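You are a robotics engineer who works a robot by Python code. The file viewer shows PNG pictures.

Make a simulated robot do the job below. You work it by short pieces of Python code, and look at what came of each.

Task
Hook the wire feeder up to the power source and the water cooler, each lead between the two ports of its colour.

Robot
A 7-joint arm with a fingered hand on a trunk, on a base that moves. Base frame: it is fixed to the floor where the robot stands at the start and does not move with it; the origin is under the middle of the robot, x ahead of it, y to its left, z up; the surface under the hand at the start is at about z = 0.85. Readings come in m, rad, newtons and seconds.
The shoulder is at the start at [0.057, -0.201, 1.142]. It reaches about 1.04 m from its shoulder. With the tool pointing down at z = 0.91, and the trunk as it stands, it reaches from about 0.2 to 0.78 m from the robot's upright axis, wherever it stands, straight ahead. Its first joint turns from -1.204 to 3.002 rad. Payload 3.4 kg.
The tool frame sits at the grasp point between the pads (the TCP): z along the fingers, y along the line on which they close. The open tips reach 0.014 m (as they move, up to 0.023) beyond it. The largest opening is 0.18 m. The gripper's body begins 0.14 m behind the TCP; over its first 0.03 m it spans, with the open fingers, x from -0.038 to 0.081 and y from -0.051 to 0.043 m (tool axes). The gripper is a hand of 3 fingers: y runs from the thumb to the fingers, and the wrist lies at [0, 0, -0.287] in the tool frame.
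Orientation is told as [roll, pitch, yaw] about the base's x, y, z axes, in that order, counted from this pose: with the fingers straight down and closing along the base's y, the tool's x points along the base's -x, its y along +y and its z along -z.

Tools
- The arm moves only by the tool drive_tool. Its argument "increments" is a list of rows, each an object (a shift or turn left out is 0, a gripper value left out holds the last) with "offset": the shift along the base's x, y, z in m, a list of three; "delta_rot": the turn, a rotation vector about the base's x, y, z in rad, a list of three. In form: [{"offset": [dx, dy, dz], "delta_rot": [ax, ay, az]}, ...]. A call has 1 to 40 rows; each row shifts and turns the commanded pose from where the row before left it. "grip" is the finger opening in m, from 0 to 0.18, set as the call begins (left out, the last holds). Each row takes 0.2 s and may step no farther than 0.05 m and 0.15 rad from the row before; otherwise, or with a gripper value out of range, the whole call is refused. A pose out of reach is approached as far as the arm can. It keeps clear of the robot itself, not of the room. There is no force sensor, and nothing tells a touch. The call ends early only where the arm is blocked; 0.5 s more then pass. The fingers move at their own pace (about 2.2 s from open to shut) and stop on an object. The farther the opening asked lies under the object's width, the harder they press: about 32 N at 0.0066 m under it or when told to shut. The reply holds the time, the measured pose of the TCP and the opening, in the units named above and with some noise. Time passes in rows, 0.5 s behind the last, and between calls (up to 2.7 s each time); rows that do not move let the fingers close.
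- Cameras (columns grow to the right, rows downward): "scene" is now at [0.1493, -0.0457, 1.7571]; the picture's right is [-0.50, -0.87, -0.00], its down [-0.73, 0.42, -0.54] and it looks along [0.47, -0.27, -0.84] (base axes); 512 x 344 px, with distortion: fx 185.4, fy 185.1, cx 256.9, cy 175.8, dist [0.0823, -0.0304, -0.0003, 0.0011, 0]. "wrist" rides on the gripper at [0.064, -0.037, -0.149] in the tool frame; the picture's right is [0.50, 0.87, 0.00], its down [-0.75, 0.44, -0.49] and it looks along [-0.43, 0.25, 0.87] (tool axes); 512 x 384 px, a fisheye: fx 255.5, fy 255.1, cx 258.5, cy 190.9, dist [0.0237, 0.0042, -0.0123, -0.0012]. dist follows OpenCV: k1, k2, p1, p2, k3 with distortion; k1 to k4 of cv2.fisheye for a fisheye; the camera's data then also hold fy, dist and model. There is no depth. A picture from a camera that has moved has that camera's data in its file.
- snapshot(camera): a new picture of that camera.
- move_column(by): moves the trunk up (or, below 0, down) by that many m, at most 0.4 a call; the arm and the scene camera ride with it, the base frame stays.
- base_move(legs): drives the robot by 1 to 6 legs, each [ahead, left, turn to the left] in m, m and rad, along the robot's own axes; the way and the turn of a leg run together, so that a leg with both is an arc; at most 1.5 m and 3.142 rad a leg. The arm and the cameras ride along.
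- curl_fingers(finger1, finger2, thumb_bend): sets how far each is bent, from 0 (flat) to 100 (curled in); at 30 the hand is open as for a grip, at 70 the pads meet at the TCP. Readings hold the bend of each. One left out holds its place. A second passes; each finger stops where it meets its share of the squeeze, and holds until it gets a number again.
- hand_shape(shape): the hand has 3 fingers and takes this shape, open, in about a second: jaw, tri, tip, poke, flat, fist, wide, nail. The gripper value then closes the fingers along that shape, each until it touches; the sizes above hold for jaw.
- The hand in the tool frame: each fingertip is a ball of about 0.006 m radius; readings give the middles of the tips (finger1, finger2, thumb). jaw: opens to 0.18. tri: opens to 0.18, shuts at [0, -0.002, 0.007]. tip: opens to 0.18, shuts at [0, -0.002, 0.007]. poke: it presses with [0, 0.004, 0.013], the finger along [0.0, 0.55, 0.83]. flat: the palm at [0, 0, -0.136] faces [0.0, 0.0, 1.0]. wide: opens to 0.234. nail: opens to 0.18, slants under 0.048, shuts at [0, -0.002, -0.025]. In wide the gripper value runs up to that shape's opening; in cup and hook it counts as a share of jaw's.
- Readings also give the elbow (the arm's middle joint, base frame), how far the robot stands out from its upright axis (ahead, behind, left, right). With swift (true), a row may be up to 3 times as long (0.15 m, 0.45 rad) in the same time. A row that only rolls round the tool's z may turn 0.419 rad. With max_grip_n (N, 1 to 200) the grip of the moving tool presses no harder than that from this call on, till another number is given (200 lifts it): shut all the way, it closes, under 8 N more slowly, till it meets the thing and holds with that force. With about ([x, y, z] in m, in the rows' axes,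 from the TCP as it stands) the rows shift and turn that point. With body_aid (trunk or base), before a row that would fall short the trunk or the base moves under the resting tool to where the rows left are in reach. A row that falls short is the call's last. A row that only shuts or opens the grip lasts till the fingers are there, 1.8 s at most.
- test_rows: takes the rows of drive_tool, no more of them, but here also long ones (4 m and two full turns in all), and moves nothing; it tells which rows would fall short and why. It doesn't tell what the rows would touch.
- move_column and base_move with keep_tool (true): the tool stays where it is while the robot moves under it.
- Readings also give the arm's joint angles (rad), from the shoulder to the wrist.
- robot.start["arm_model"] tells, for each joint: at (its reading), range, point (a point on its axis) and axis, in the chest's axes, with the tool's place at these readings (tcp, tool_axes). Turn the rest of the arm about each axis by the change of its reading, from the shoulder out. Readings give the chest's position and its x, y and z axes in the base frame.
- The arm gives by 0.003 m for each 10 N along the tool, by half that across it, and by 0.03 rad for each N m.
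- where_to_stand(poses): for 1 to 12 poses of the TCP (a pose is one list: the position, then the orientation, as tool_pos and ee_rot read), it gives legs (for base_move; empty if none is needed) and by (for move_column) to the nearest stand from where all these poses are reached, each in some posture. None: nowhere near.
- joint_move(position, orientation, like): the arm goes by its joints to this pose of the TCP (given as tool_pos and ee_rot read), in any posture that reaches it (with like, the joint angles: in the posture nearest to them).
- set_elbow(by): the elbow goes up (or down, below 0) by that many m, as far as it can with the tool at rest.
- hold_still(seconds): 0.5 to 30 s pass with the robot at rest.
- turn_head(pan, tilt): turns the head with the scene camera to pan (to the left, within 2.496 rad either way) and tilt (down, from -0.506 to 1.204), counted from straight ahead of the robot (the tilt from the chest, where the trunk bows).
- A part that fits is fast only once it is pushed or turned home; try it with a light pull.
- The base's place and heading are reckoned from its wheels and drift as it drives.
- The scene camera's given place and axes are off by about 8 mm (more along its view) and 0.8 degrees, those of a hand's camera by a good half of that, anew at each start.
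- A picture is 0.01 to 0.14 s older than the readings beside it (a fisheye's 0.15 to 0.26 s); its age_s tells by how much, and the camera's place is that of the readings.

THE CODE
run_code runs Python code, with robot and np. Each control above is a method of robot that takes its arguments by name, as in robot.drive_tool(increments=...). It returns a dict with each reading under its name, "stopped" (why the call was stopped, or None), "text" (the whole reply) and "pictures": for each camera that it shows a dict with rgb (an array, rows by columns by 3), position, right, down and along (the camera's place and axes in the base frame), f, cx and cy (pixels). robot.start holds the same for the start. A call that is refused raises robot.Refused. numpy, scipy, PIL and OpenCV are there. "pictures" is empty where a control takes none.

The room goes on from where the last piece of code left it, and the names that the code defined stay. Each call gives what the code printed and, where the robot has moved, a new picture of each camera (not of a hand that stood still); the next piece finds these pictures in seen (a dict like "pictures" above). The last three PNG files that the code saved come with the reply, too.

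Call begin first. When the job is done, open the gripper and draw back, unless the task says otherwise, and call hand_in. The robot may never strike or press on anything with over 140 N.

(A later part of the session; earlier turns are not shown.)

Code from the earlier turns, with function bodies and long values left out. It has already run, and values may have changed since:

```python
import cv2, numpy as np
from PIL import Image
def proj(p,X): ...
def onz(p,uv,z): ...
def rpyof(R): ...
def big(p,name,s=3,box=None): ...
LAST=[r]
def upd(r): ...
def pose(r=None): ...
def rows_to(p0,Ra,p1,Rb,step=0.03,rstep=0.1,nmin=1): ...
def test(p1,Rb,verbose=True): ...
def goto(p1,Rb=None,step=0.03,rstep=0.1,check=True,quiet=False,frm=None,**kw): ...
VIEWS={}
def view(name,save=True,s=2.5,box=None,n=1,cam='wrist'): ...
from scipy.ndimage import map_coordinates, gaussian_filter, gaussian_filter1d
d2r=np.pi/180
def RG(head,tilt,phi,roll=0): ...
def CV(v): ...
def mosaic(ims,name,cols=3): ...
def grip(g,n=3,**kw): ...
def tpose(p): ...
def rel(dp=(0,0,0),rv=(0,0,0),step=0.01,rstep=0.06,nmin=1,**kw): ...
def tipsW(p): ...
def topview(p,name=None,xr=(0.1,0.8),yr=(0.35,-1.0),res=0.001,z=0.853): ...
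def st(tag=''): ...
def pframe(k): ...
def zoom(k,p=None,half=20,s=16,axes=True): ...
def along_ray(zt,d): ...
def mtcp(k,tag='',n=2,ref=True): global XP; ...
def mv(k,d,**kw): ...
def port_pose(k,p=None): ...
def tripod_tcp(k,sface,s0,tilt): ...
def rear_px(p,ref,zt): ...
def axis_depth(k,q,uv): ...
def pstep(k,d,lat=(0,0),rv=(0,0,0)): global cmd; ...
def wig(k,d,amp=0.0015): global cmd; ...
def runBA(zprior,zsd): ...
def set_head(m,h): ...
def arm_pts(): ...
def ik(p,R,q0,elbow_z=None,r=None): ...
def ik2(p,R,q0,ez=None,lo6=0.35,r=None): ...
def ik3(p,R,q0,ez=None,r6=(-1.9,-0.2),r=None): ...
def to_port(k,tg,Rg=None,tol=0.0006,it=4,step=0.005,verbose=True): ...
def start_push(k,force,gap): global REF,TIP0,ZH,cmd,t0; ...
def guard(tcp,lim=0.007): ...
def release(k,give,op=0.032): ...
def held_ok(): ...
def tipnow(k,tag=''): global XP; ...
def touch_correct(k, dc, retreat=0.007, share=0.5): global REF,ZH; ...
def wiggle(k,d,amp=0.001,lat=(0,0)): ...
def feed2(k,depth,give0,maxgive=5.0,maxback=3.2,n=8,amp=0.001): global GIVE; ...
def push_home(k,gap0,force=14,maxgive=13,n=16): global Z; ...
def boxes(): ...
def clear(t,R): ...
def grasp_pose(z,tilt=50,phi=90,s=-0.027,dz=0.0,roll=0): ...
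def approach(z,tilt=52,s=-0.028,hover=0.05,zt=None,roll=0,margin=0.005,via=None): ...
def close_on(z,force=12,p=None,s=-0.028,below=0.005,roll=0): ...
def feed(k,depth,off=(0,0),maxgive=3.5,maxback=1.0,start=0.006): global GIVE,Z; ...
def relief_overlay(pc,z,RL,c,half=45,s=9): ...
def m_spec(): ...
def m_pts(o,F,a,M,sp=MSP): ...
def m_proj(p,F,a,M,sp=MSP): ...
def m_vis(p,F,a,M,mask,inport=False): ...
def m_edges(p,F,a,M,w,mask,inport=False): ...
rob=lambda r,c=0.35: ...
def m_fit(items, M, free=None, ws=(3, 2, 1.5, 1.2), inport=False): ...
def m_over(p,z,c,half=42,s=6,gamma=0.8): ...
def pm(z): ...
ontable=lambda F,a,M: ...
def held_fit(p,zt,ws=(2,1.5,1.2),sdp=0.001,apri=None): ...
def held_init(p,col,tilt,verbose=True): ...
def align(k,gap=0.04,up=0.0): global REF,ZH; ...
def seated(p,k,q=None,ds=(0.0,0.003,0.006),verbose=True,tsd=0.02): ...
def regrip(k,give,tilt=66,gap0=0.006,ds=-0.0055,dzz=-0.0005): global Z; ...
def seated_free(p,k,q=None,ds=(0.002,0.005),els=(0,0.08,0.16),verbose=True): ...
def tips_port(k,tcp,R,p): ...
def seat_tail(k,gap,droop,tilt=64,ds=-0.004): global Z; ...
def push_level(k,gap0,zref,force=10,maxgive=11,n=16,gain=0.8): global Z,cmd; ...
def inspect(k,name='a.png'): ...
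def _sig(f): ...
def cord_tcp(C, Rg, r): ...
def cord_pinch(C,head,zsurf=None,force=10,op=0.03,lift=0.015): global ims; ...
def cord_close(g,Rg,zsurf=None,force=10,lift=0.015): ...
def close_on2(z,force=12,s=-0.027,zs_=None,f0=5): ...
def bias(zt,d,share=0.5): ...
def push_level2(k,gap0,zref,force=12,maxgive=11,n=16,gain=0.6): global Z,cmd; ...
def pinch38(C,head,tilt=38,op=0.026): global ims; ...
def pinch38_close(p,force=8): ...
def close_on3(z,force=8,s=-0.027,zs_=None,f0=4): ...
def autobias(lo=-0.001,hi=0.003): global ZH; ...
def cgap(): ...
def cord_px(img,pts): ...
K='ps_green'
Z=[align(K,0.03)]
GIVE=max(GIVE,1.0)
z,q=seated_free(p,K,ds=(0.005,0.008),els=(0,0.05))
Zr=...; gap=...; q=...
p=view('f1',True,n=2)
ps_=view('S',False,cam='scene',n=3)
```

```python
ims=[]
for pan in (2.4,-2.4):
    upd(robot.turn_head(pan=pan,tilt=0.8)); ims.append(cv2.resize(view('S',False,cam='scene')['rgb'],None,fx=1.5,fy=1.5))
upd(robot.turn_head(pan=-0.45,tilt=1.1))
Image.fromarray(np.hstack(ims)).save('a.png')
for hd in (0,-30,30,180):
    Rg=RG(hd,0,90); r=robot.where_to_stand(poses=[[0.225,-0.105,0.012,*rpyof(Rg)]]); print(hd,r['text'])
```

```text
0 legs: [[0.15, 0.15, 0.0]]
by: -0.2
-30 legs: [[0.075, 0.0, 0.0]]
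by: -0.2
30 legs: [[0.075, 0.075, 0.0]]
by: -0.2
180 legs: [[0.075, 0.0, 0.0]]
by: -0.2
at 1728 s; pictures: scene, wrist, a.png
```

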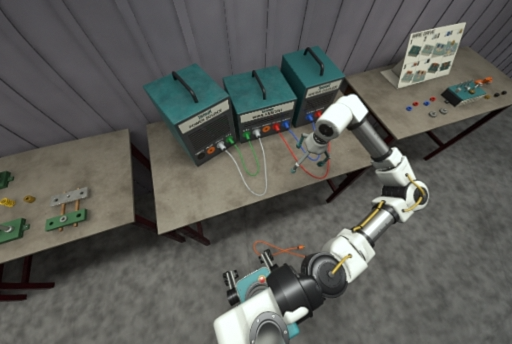

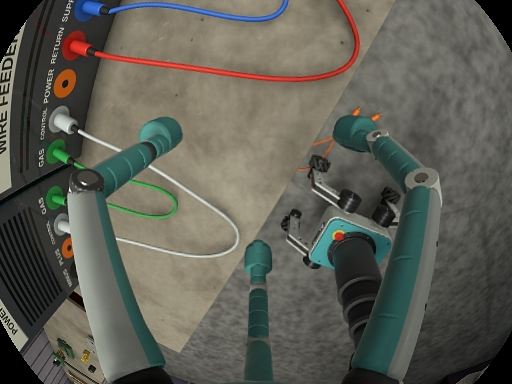

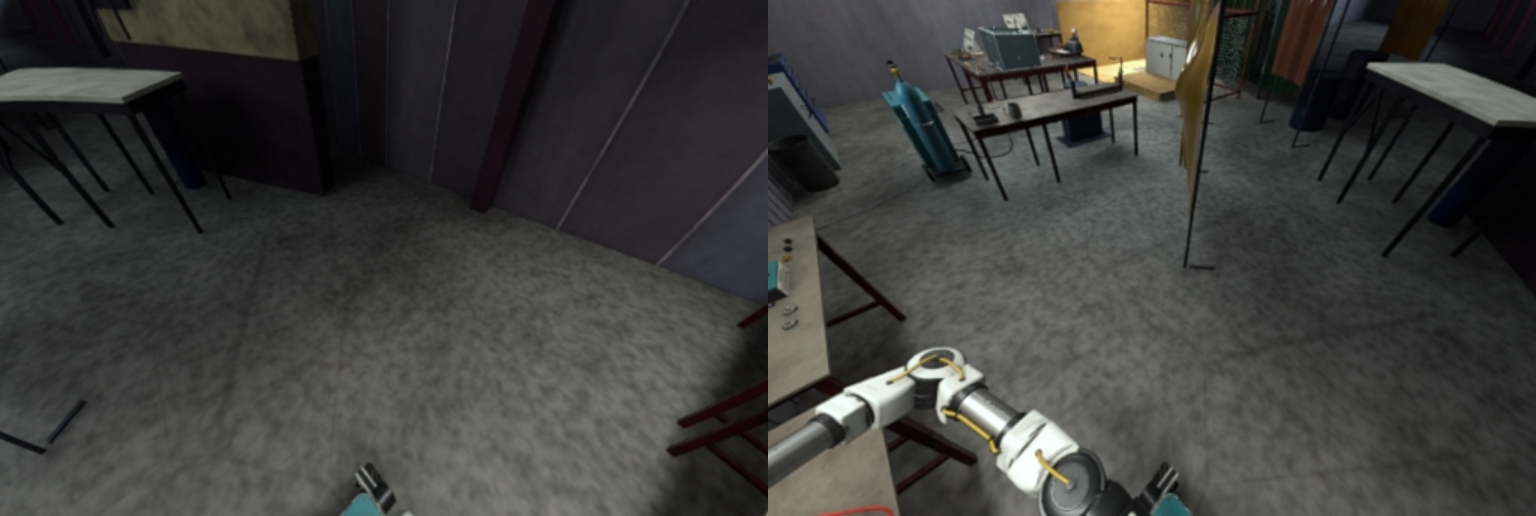

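```python
grip(0.04)
r=upd(robot.base_move(legs=[[-0.35,0,0]])); print(r['stopped'],r['robot x, y, heading'])
upd(robot.turn_head(pan=-0.35,tilt=1.0))
ps_=view('S',False,cam='scene',n=3)
topview(ps_,'floor.png',xr=(-0.5,0.5),yr=(0.5,-0.9),res=0.0012,z=0.005)
```

```text
None [-0.4701, 0.0027, -0.002]
at 1734 s; pictures: scene, wrist, floor.png
```

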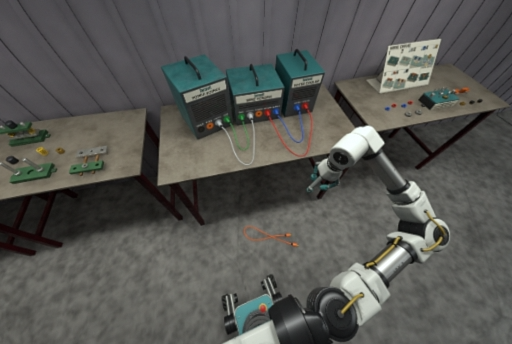

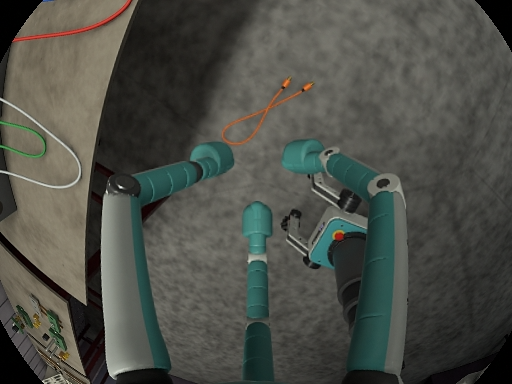

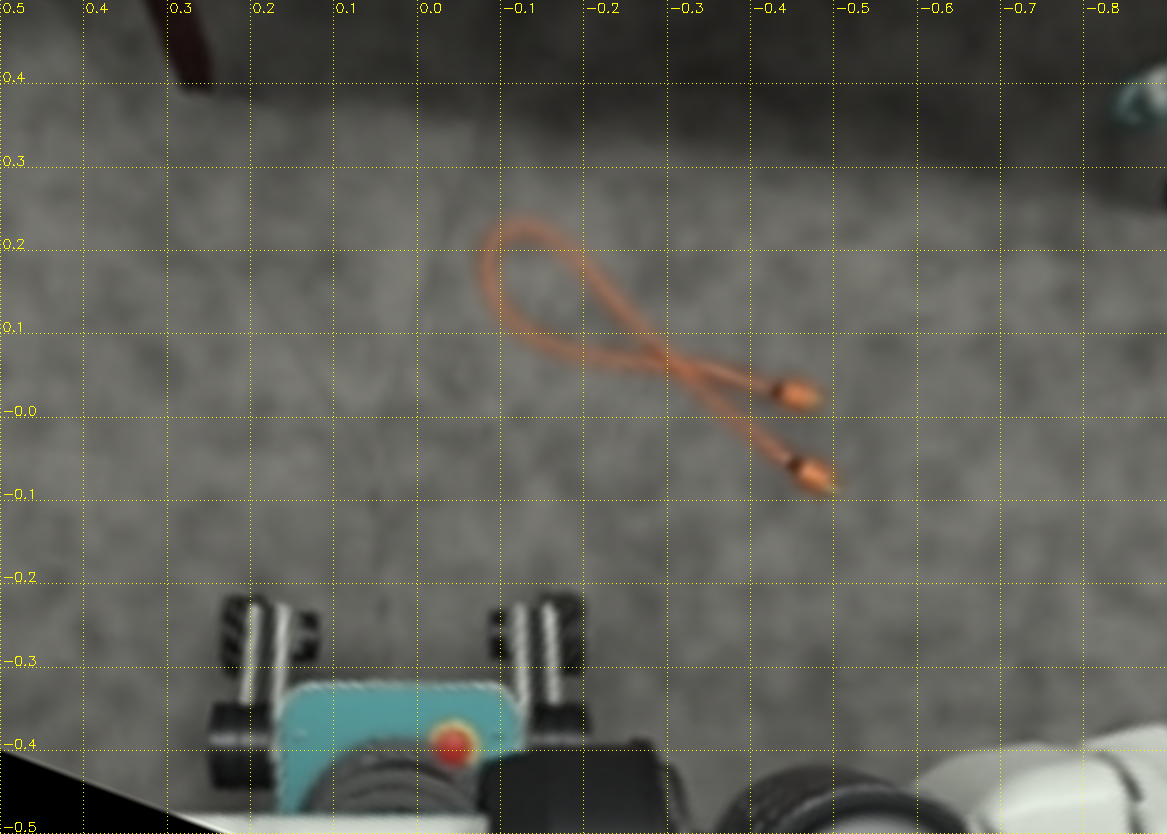

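```python
r=upd(robot.move_column(by=-0.25)); print(r['text'])
```

```text
time: 1737.8
tool_pos: [-0.0216, -0.423, 0.7982]
ee_rot: [-0.172, 0.001, 1.393]
opening: 0.0401
shape: tri
bend: [61.0, 61.0, 61.0]
fingertips: [[0.023, 0.0126, 0.0069], [-0.0226, 0.0122, 0.0071], [-0.0003, -0.0264, 0.0076]]
joint angles: [1.494, 1.988, -0.483, 2.138, -1.187, 1.656, 0.51]
elbow: [-0.3864, -0.5608, 0.996]
trunk travel left (down, up): [-0.001, 0.541]
robot x, y, heading: [-0.4702, 0.0027, -0.002]
stands out: [0.588, 0.257, 0.241, 0.643]
chest position: [-0.2996, -0.0055, 0.8949]
chest axes: [[0.8304, 0.0011, -0.5572], [0.0025, 1.0, 0.0057], [0.5572, -0.0061, 0.8304]]
head pan, tilt: [-0.349, 1.002]
at 1738 s; pictures: scene, wrist
```

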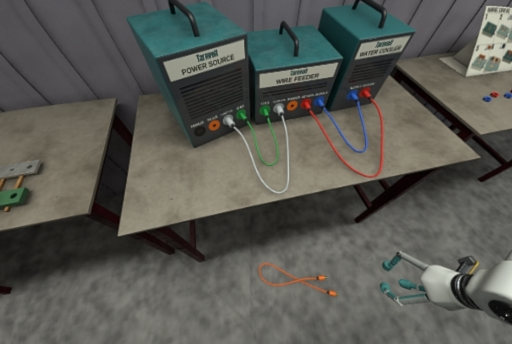

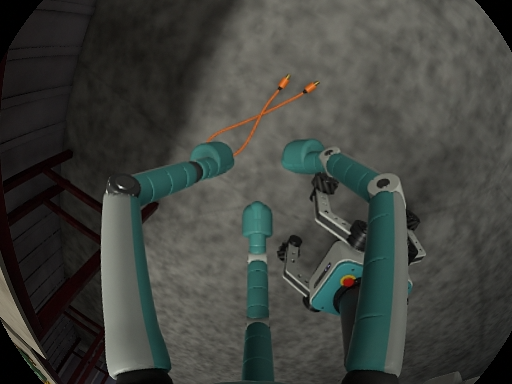

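```python
r0=LAST[0]; print(view('S',False,cam='scene')['position'])
Rg=RG(50,0,90); A=np.array([0.215,-0.095,0.012])
print(robot.where_to_stand(poses=[[*A,*rpyof(Rg)],[A[0]-0.1,A[1]-0.15,0.45,*rpyof(RG(50,30,90))]])['text'])
for bx,by in [(-0.40,0.0),(-0.33,0.0),(-0.27,0.0),(-0.33,0.08),(-0.27,0.08),(-0.2,0.12)]:
    r=dict(r0); r['chest position']=np.array(r0['chest position'])+[bx+0.47,by,0]
    best=None
    for q0 in ([0.8,0.6,-0.8,0.8,-1,0.8,0.],[1.0,0.5,-1.3,0.6,-1.5,1.0,0.],[0.5,0.5,0,0.8,-1.5,0.8,-0.5]):
        q,e,pts=ik2(A,Rg,q0,lo6=0.25,r=r)
        if best is None or e<best[1]-1e-3: best=(q,e,pts)
    print(bx,by,np.round(best[0],2),round(best[1],2),'shoulder',np.round(best[2][1],2),'elbow',np.round(best[2][3],2))
```

```text
[ 0.0713 -0.0361  1.4255]
legs: [[0.375, 0.075, 0.0]]
by: 0.0
-0.4 0.0 [ 1.24  0.09 -1.54  0.3  -1.87  0.69 -0.53] 0.0 shoulder [-0.22 -0.2   0.89] elbow [ 0.02 -0.2   0.58]
-0.33 0.0 [ 1.17  0.28 -1.52  0.74 -2.18  0.76 -0.17] 0.0 shoulder [-0.15 -0.2   0.89] elbow [ 0.07 -0.28  0.57]
-0.27 0.0 [ 1.07  0.37 -1.44  0.96 -2.39  0.82 -0.01] 0.0 shoulder [-0.09 -0.2   0.89] elbow [ 0.09 -0.31  0.56]
-0.33 0.08 [ 1.14  0.42 -1.46  0.79 -2.13  0.72 -0.3 ] 0.0 shoulder [-0.15 -0.12  0.89] elbow [ 0.05 -0.25  0.58]
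-0.27 0.08 [ 1.03  0.51 -1.38  1.   -2.33  0.77 -0.15] 0.0 shoulder [-0.09 -0.12  0.89] elbow [ 0.07 -0.28  0.57]
-0.2 0.12 [ 0.86  0.64 -1.26  1.18 -2.46  0.77 -0.11] 0.0 shoulder [-0.02 -0.08  0.89] elbow [ 0.08 -0.29  0.57]
at 1738 s; pictures: scene, wrist
```

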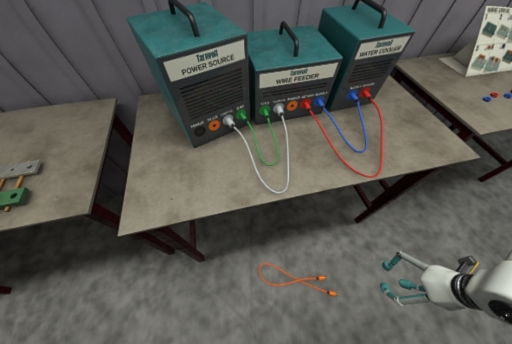

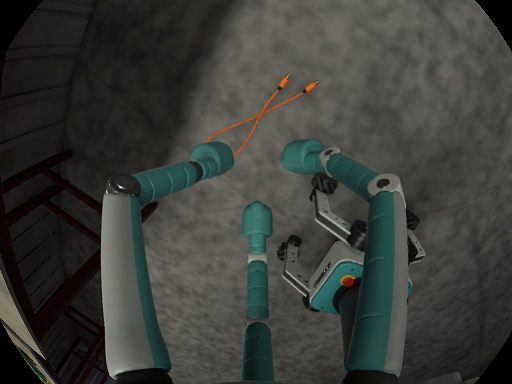

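```python
goto([-0.06,-0.36,0.55],RG(20,10,90),step=0.03,rstep=0.08); print(LAST[0]['elbow'],LAST[0]['stands out'])
goto([-0.07,-0.30,0.28],RG(50,5,90),step=0.03,rstep=0.08); print(LAST[0]['elbow'],LAST[0]['stands out'],LAST[0]['chest position'])
grip(0.10)
p=view('f2',True,n=3)
```

```text
at [-0.0606 -0.3611  0.5492] err mm [-0.6 -1.1 -0.8] rot err [ 0.001  0.001 -0.003] q [1.484, 1.976, -1.218, 2.449, -1.672, 1.03, 0.201]
[-0.3793, -0.5654, 0.9675] [0.59, 0.257, 0.241, 0.647]
at [-0.0688 -0.2998  0.2802] err mm [1.2 0.2 0.2] rot err [ 0.003 -0.007 -0.   ] q [1.229, 1.344, -1.522, 2.084, -2.286, 0.876, 0.096]
[-0.2166, -0.5674, 0.7919] [0.591, 0.257, 0.241, 0.646] [-0.2991, -0.006, 0.8926]
at 1746 s; pictures: scene, wrist, f2.png
```

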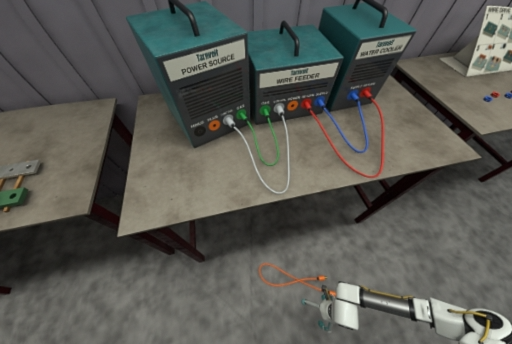

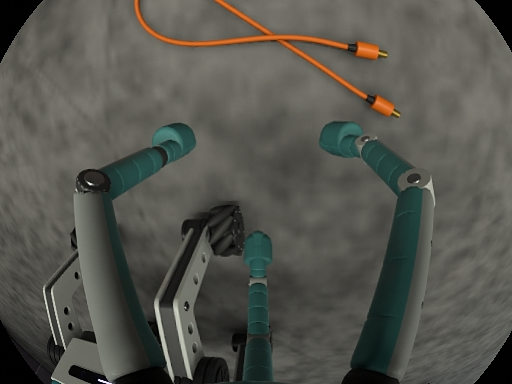

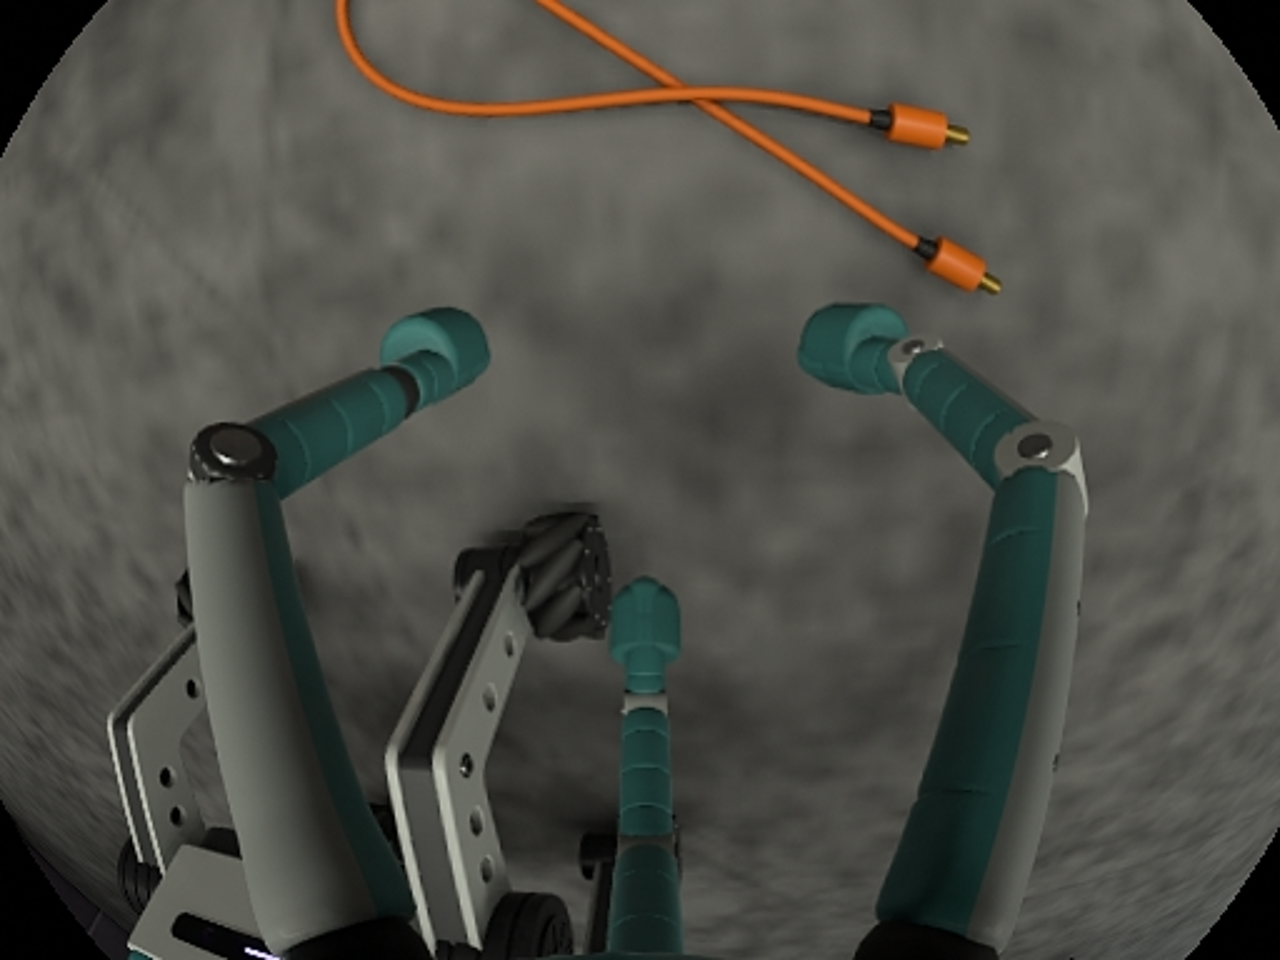

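```python
r=upd(robot.base_move(legs=[[0.19,0.05,0]])); print(r['stopped'],r['robot x, y, heading'],r['tool_pos'])
print(test(np.array([0.215,-0.095,0.012]),RG(50,0,90)))
goto([0.19,-0.125,0.12],RG(50,0,90),step=0.02); print(LAST[0]['elbow'],LAST[0]['chest position'])
p=view('f3',True,n=3)
topview(CV(p),'floor.png',xr=(0.0,0.32),yr=(0.05,-0.35),res=0.0004,z=0.004)
```

```text
None [-0.2802, 0.0498, -0.006] [0.1239, -0.2518, 0.2804]
True
at [ 0.1906 -0.1245  0.1196] err mm [ 0.6  0.5 -0.4] rot err [-0.001 -0.     0.004] q [1.18, 0.728, -1.52, 1.513, -2.368, 0.981, 0.148]
[0.0794, -0.3819, 0.6279] [-0.1075, 0.0444, 0.8934]
at 1751 s; pictures: scene, wrist, f3.png, floor.png
```

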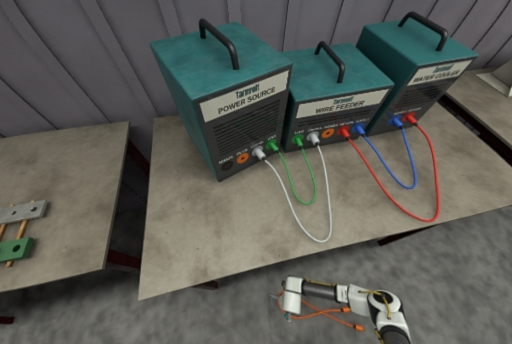

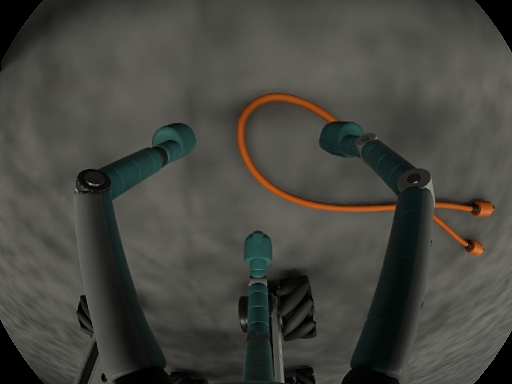

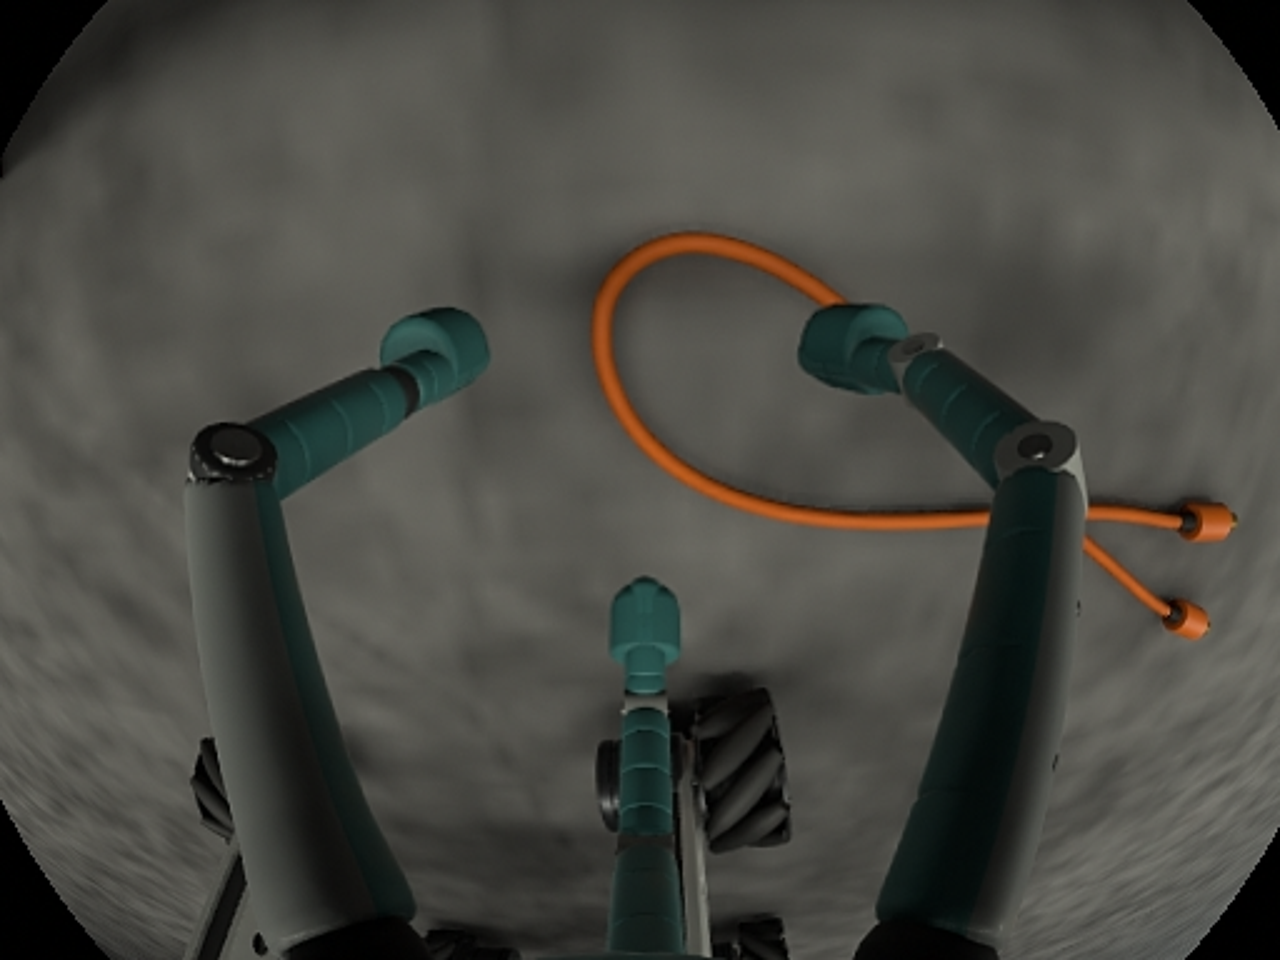

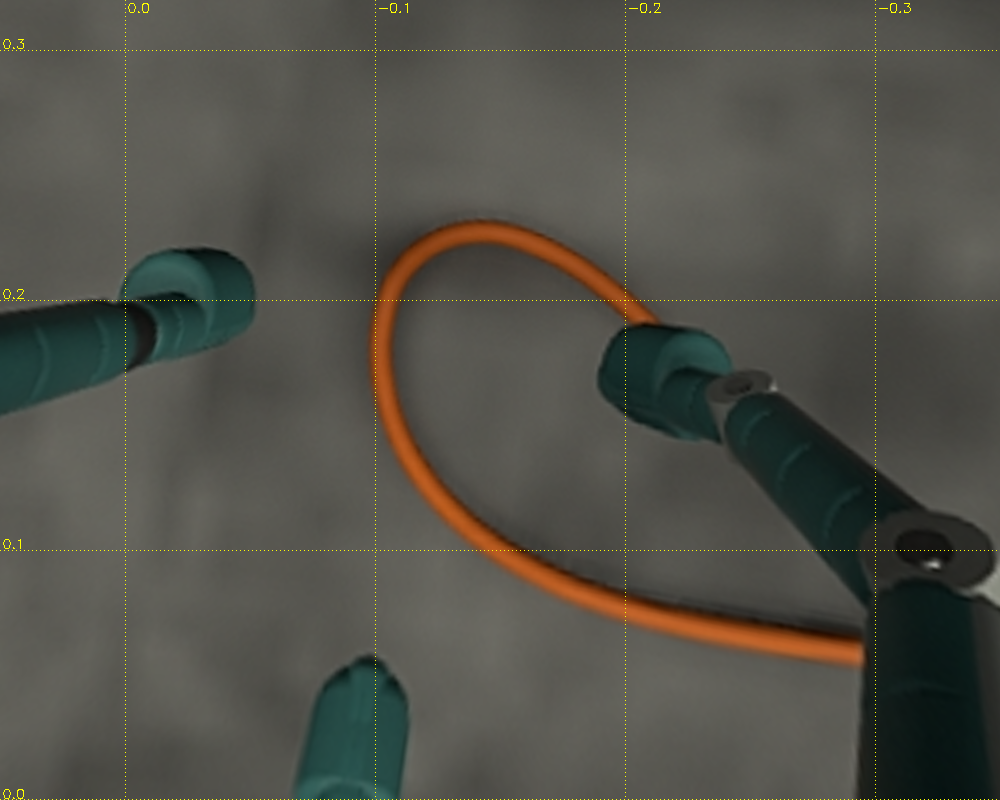

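```python
goto([0.245,-0.085,0.085],RG(50,0,90),step=0.02); view('f4',True,n=3)
goto([0.17,-0.17,0.06],RG(50,20,90),step=0.02,rstep=0.07); view('f5',True,n=3)
from scipy.ndimage import distance_transform_edt, map_coordinates
def omask(img):
    f=img.astype(float); return (f[...,0]-f[...,2]>45)&(f[...,0]>f[...,1]*1.4)
def ridge(v):
    f=VIEWS[v]['rgb'].astype(float); o=np.clip((f[...,0]-f[...,2])/(f.sum(-1)+30),0,1); o=np.clip(o/0.35,0,1)
    return gaussian_filter(o,2.5)
vs=['f3','f4','f5']; RI={v:ridge(v) for v in vs}; PC={v:CV(v) for v in vs}
c=np.array([0.175,-0.15])
for ang in range(-20,160,15):
    u=np.array([np.cos(ang*d2r),np.sin(ang*d2r)]); rr=np.arange(0.02,0.10,0.0004); zz=np.arange(-0.006,0.04,0.0004)
    X=np.concatenate([c+rr[:,None,None]*u+0*zz[None,:,None],np.broadcast_to(zz[None,:,None],(len(rr),len(zz),1))],-1)
    S=np.ones(X.shape[:2])
    for v in vs:
        uv=proj(PC[v],X.reshape(-1,3)); S*=map_coordinates(RI[v],[uv[:,1],uv[:,0]],order=1).reshape(S.shape)+0.05
    w=(S>0.8*S.max())*S; print(ang,np.round((X*w[...,None]).sum((0,1))/w.sum(),4),round(S.max(),2))
```

```text
at [ 0.2433 -0.0842  0.0849] err mm [-1.7  0.8 -0.1] rot err [-0.002  0.004 -0.005] q [1.199, 0.543, -1.491, 1.232, -2.3, 0.946, 0.035]
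at [ 0.1708 -0.1705  0.0607] err mm [ 0.8 -0.5  0.7] rot err [ 0.    -0.001  0.001] q [0.984, 0.862, -1.511, 1.347, -2.381, 0.305, 0.005]
-20 [ 0.2264 -0.1687  0.0382] 0.47
-5 [ 0.2244 -0.1543  0.0026] 0.21
10 [ 0.2287 -0.1405  0.0105] 0.99
25 [ 0.2247 -0.1268  0.0088] 1.0
40 [ 0.2161 -0.1155  0.0072] 0.99
55 [ 0.2043 -0.1081  0.0059] 0.94
70 [ 0.1915 -0.1047  0.0049] 0.92
85 [ 0.179  -0.1037  0.004 ] 0.9
100 [ 0.167  -0.1046  0.0029] 0.89
115 [ 0.1551 -0.1074  0.0026] 0.88
130 [ 0.1431 -0.112   0.0024] 0.88
145 [ 0.1309 -0.1191  0.0026] 0.89
at 1755 s; pictures: scene, wrist, f4.png, f5.png
```

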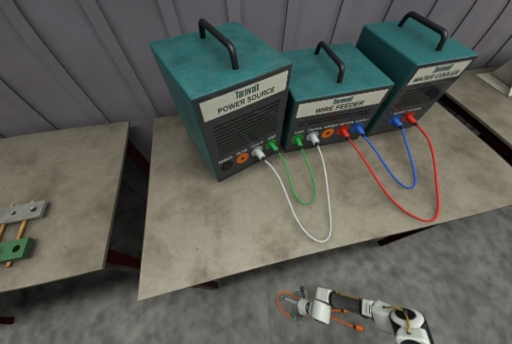

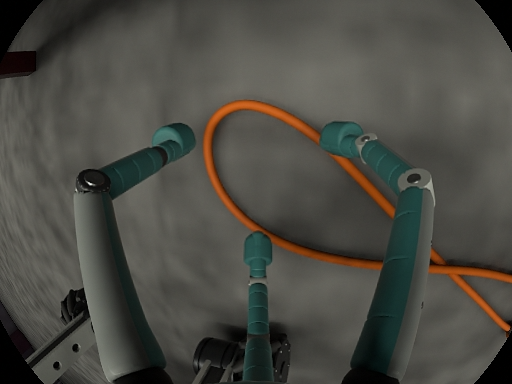

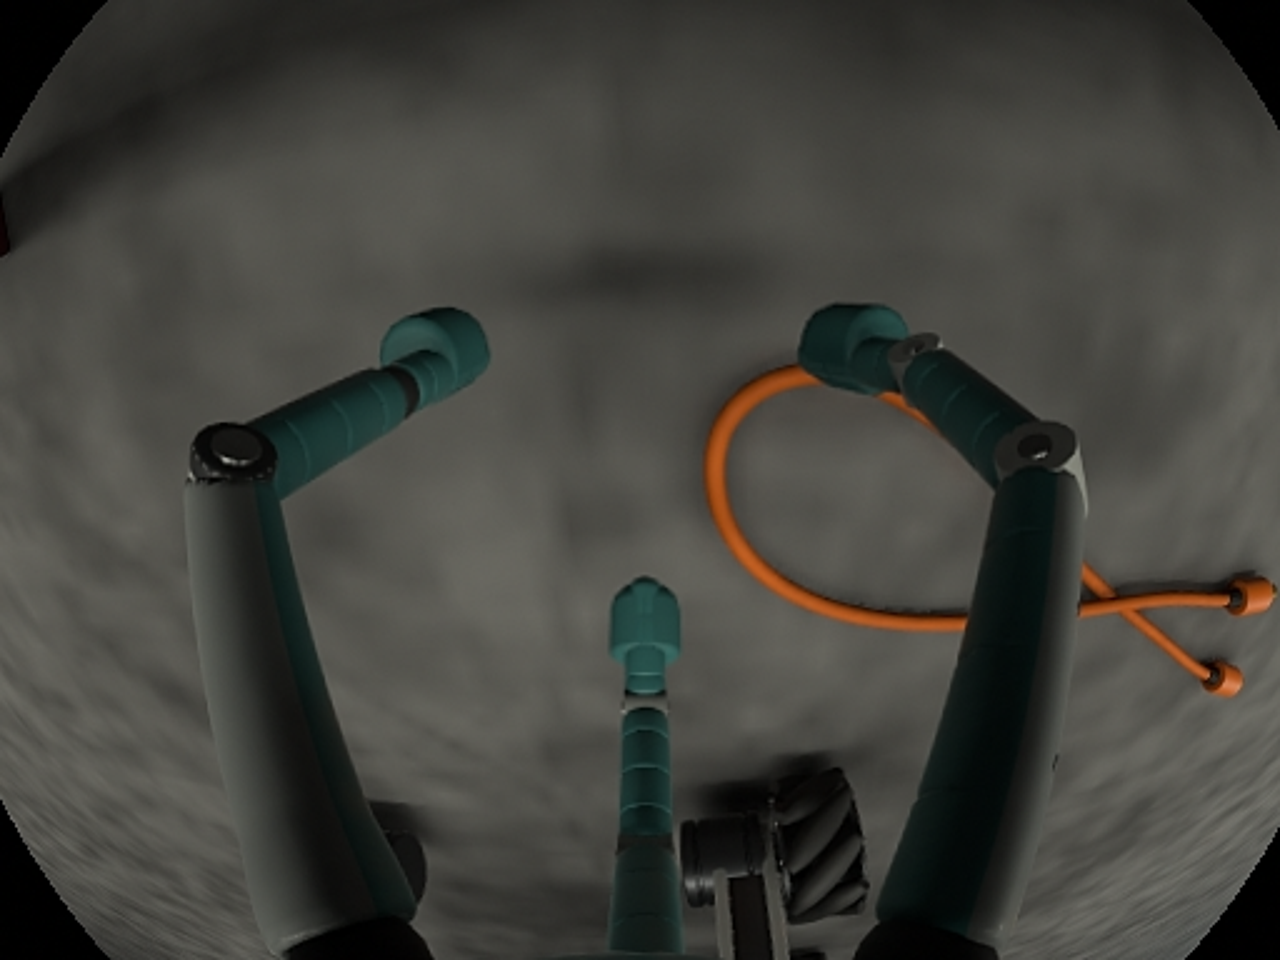

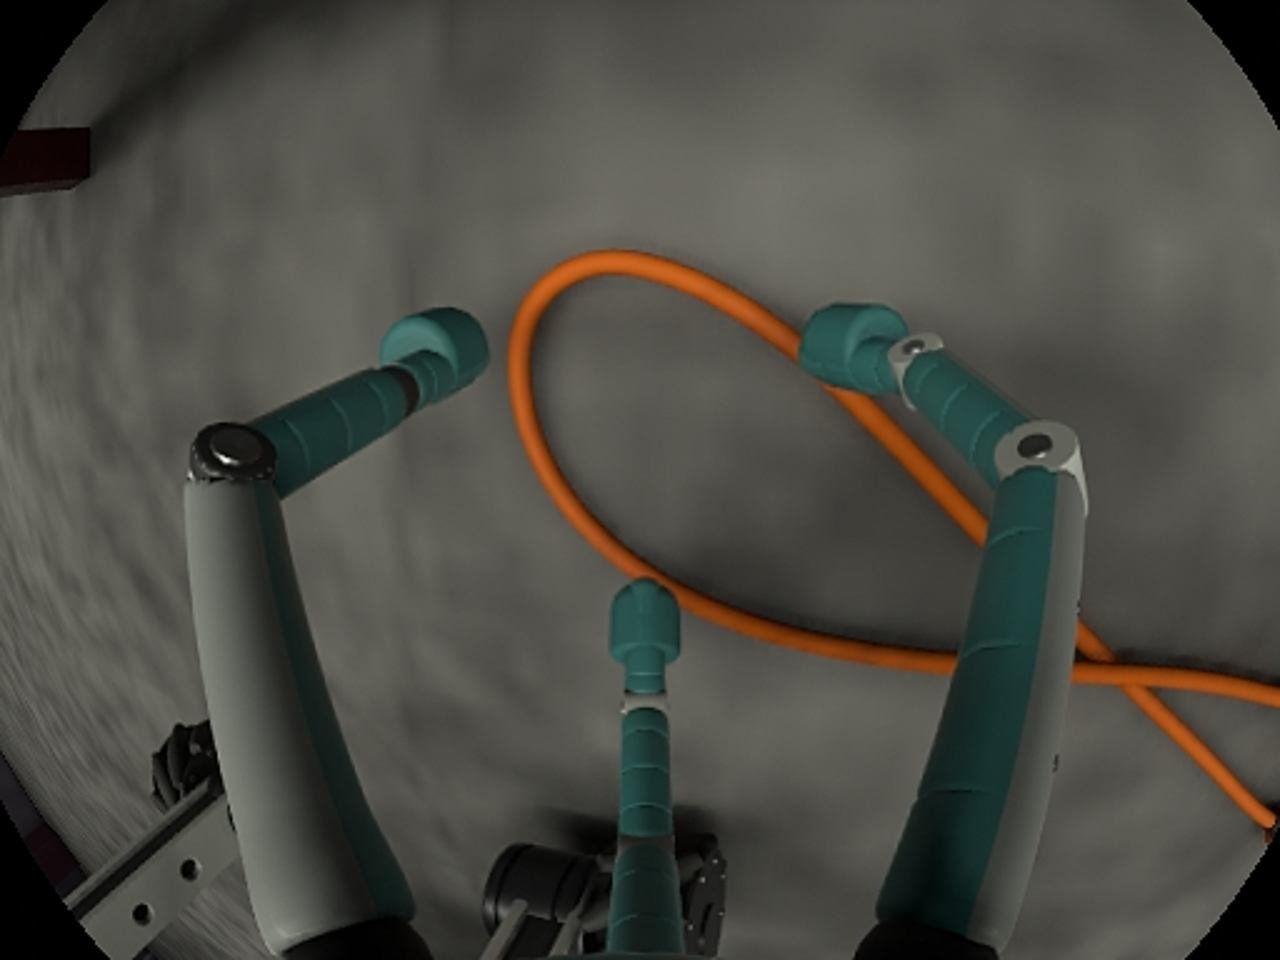

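```python
def path(v,pts,z): 
    pc=CV(v); return np.array([onz(pc,np.array(uv)/2.5-0.3,z) for uv in pts])
L=lambda P:np.linalg.norm(np.diff(P,axis=0),axis=1).sum()
l1=L(path('f2',[(872,118),(810,103),(750,95),(692,93)],0.009)); l2=L(path('f2',[(920,243),(692,93)],0.006))
P1=path('f5',[(1112,675),(950,665),(820,645),(700,608),(610,545),(545,460),(520,370),(530,305),(560,273),(610,262),(680,276),(760,318),(850,395),(980,535),(1112,675)],0.005)
cum=np.r_[0,np.cumsum(np.linalg.norm(np.diff(P1,axis=0),axis=1))]+l1; tot=cum[-1]+l2
print(l1,l2,tot); print(np.round(np.c_[P1[:,:2],cum-tot/2],3))
ZF=-0.0018
hd=30; u=np.array([np.cos(hd*d2r),np.sin(hd*d2r)])
C=np.array([0.2232,-0.1243])-0.002*u
g,Rg,p=cord_pinch(C,hd,zsurf=ZF+0.012,op=0.034); mosaic(ims,'a.png'); print(LAST[0]['joint angles'])
```

```text
0.11741702125692316 0.18149882103063483 0.9223012825451521
[[ 0.055 -0.337 -0.344]
 [ 0.065 -0.265 -0.271]
 [ 0.075 -0.213 -0.218]
 [ 0.092 -0.165 -0.167]
 [ 0.121 -0.131 -0.123]
 [ 0.158 -0.11  -0.08 ]
 [ 0.195 -0.106 -0.043]
 [ 0.219 -0.115 -0.017]
 [ 0.229 -0.13   0.   ]
 [ 0.229 -0.15   0.02 ]
 [ 0.221 -0.174  0.046]
 [ 0.203 -0.2    0.077]
 [ 0.174 -0.228  0.118]
 [ 0.121 -0.274  0.188]
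 [ 0.055 -0.337  0.28 ]]
hover tcp [ 0.2189 -0.126   0.0324] tips [ 20.2  11.    7.2 -20.   12.1   7.7  -0.2 -22.4   7.4] tipz [0.0252 0.0247 0.025 ] op 0.0339
[1.059, 0.545, -1.374, 1.096, -2.342, 0.833, 0.239]
at 1762 s; pictures: scene, wrist, a.png
```

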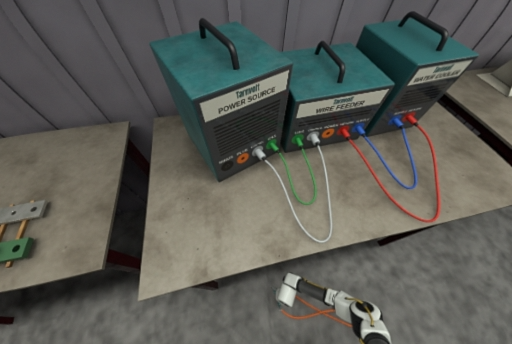

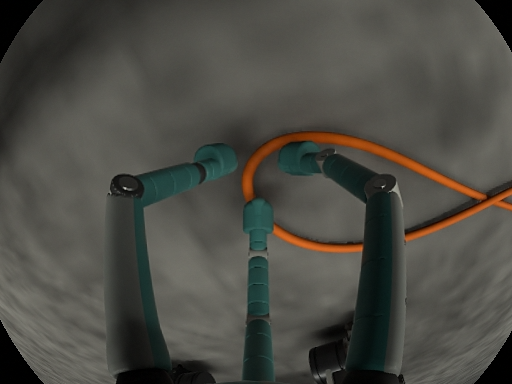

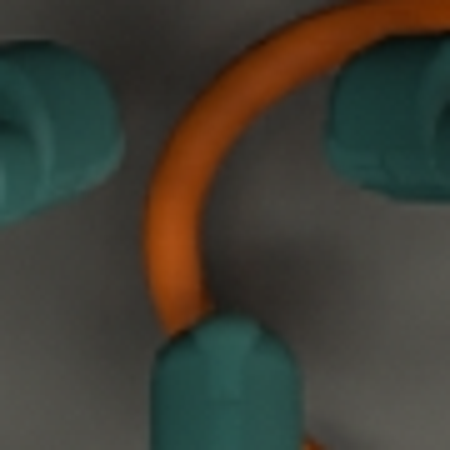

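```python
g[:2]-=0.0025*u
t,R=tpose(p); tz=tipsW(p)[:,2]
rel([g[0]-t[0],g[1]-t[1],ZF+0.009-tz.min()],step=0.004); p=st('low0'); tz=tipsW(p)[:,2]
grip(0.020,max_grip_n=8); p=st('part'); tz=tipsW(p)[:,2]
rel([0,0,ZF+0.0045-tz.mean()],step=0.002); st('low')
grip(0.0,n=1,max_grip_n=12); st('shut')
rel([0,0,0.02],step=0.004); p=st('lift'); print(cgap()); mosaic(ims,'a.png')
```

```text
low0 tcp [ 0.2166 -0.1276  0.0153] tips [ 20.2  11.    7.2 -19.7  12.3   7.5  -0.2 -22.4   7.4] tipz [0.0081 0.0078 0.0079] op 0.0344
part tcp [ 0.2167 -0.1273  0.0154] tips [  8.5   5.7   6.1  -6.8   7.2   5.2   0.4 -14.    6.6] tipz [0.0093 0.0102 0.0088] op 0.0142
low tcp [ 0.2174 -0.1269  0.0146] tips [  7.4   6.7   5.6  -7.1   8.1   4.5  -0.2 -12.4   6.7] tipz [0.009  0.0101 0.008 ] op 0.0149
shut tcp [ 0.2186 -0.1263  0.0133] tips [  4.6   7.6   5.7  -2.9   7.9   4.5   0.1 -11.2   6.1] tipz [0.0075 0.0087 0.0073] op 0.0141
lift tcp [ 0.2176 -0.1276  0.0279] tips [  2.4   7.1   4.4  -2.9   7.5   5.2   0.1 -11.2   6.1] tipz [0.0235 0.0227 0.0218] op 0.0135
18.5
at 1771 s; pictures: scene, wrist, a.png
```

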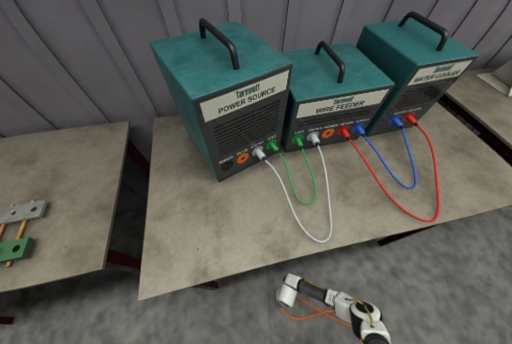

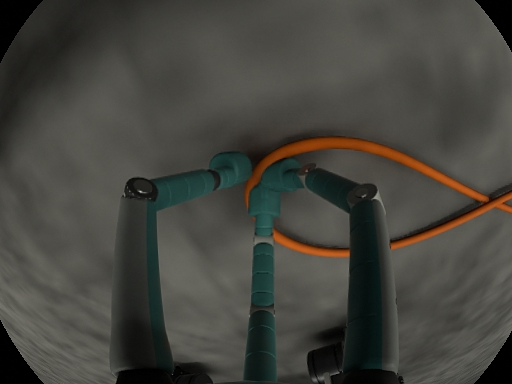

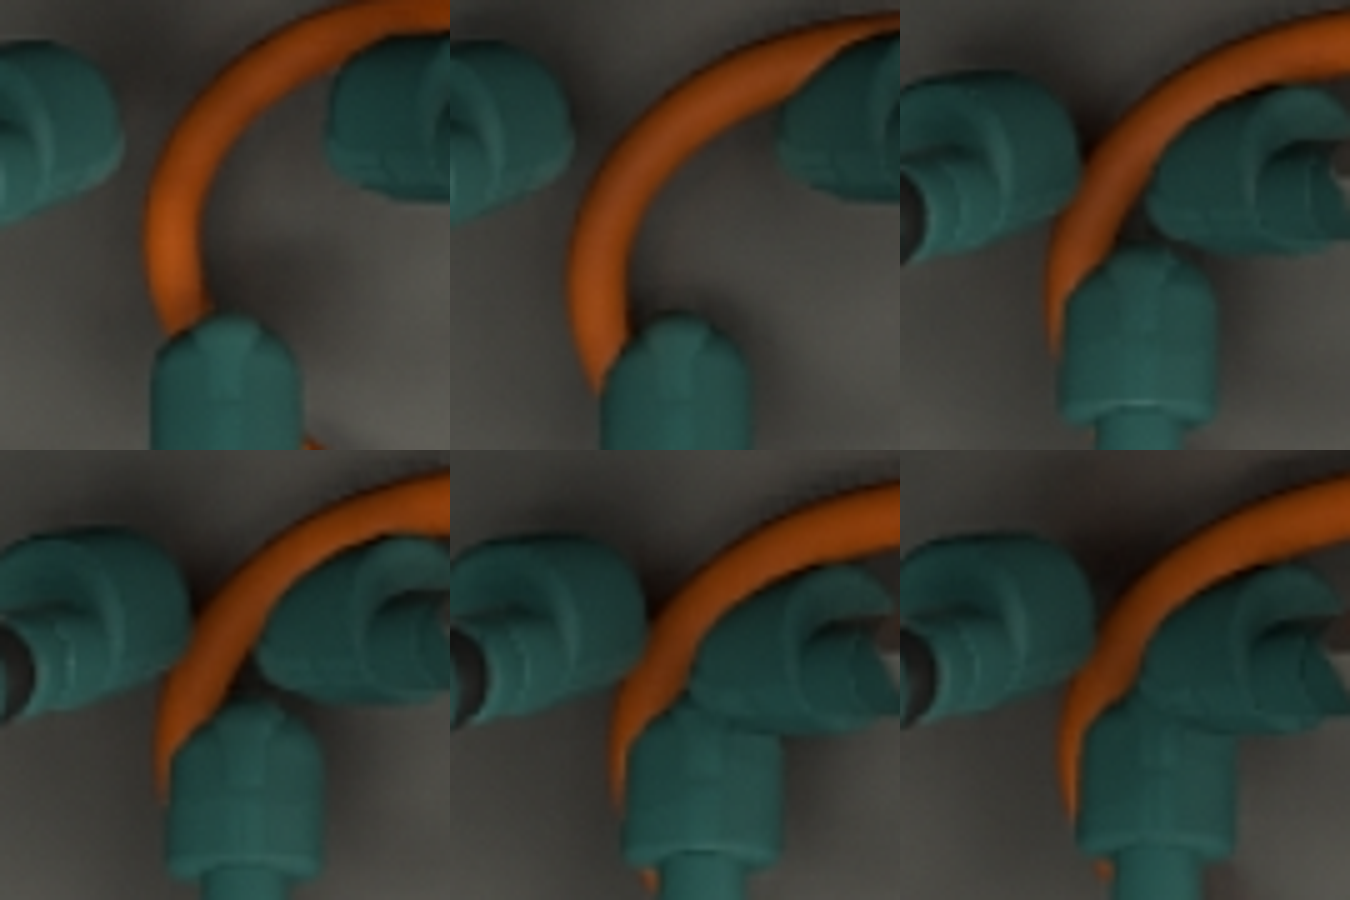

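```python
W=[((0.205,-0.145,0.12),RG(33,5,90)),((0.165,-0.205,0.26),RG(38,12,90)),((0.11,-0.29,0.39),RG(35,20,90)),((0.07,-0.36,0.49),RG(25,25,90)),((0.07,-0.38,0.58),RG(15,30,90))]
q=LAST[0]['joint angles']
for t,R in W:
    q,e,pts=ik2(np.array(t),R,q,lo6=0.1); print(np.round(q,2),round(e,2),np.round(pts[3],2),np.round(pts[5],2))
rows=[]; p0,Ra=pose()
for t,R in W: rows+=rows_to(p0,Ra,t,R,0.05,0.14); p0,Ra=np.array(t),R
print(robot.test_rows(increments=rows)['text'])
```

```text
[ 1.05  0.8  -1.35  1.52 -2.41  0.89  0.34] 0.0 [ 0.04 -0.4   0.63] [ 0.18 -0.16  0.41]
[ 1.05  1.23 -1.33  2.02 -2.39  0.83  0.34] 0.0 [-0.01 -0.5   0.75] [ 0.12 -0.24  0.54]
[ 1.02  1.78 -1.37  2.29 -2.27  0.43  0.28] 0.0 [-0.11 -0.53  0.93] [ 0.03 -0.35  0.66]
[ 0.84  2.2  -1.29  2.43 -2.6   0.1   0.81] 1.1 [-0.13 -0.48  1.08] [-0.04 -0.4   0.75]
[ 1.36  2.49 -1.83  2.43 -0.76  0.2  -1.24] 1.59 [-0.3  -0.41  1.08] [-0.05 -0.42  0.82]
every row is in reach
fingertips at the last pose, as now bent (base frame): [[0.067, -0.385, 0.573], [0.065, -0.379, 0.573], [0.082, -0.378, 0.581]]
at 1771 s; pictures: scene, wrist
```

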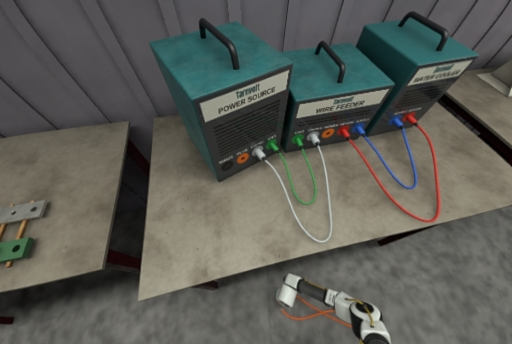

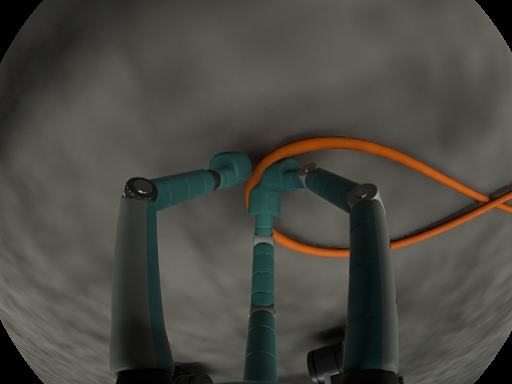

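```python
ims=[]
for t,R in [((0.205,-0.145,0.12),RG(33,5,90)),((0.19,-0.20,0.24),RG(38,10,90)),((0.18,-0.28,0.33),RG(38,15,90))]:
    goto(t,R,step=0.010,rstep=0.04,quiet=True); p=st('w'); print(cgap(),LAST[0]['joint angles'])
    if cgap()<15: break
if cgap()>=15:
    r=upd(robot.base_move(legs=[[-0.16,0,0]])); print(r['stopped'],r['robot x, y, heading']); p=st('b'); print(cgap())
mosaic(ims,'a.png',4); big(p,'h.png',2)
```

```text
w tcp [ 0.2052 -0.1461  0.1226] tips [  2.4   7.1   4.4  -2.9   7.5   5.2   0.1 -11.2   6.1] tipz [0.1176 0.1168 0.1174] op 0.0135
18.5 [1.077, 0.801, -1.379, 1.539, -2.414, 0.909, 0.363]
w tcp [ 0.1907 -0.2001  0.2423] tips [  2.4   7.1   4.4  -2.9   7.5   5.2   0.1 -11.2   6.1] tipz [0.2367 0.2359 0.2383] op 0.0134
18.5 [1.114, 1.148, -1.351, 1.929, -2.344, 0.885, 0.297]
w tcp [ 0.1813 -0.2768  0.33  ] tips [  2.4   7.1   4.4  -2.9   7.5   5.2   0.1 -11.2   6.1] tipz [0.3239 0.323  0.327 ] op 0.0134
18.5 [1.11, 1.496, -1.312, 2.072, -2.122, 0.682, 0.096]
None [-0.4451, 0.0482, -0.0]
b tcp [ 0.0183 -0.2783  0.3301] tips [  2.4   7.1   4.4  -2.9   7.5   5.2   0.1 -11.2   6.1] tipz [0.324  0.3231 0.327 ] op 0.0133
18.5
at 1784 s; pictures: scene, wrist, a.png, h.png
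```

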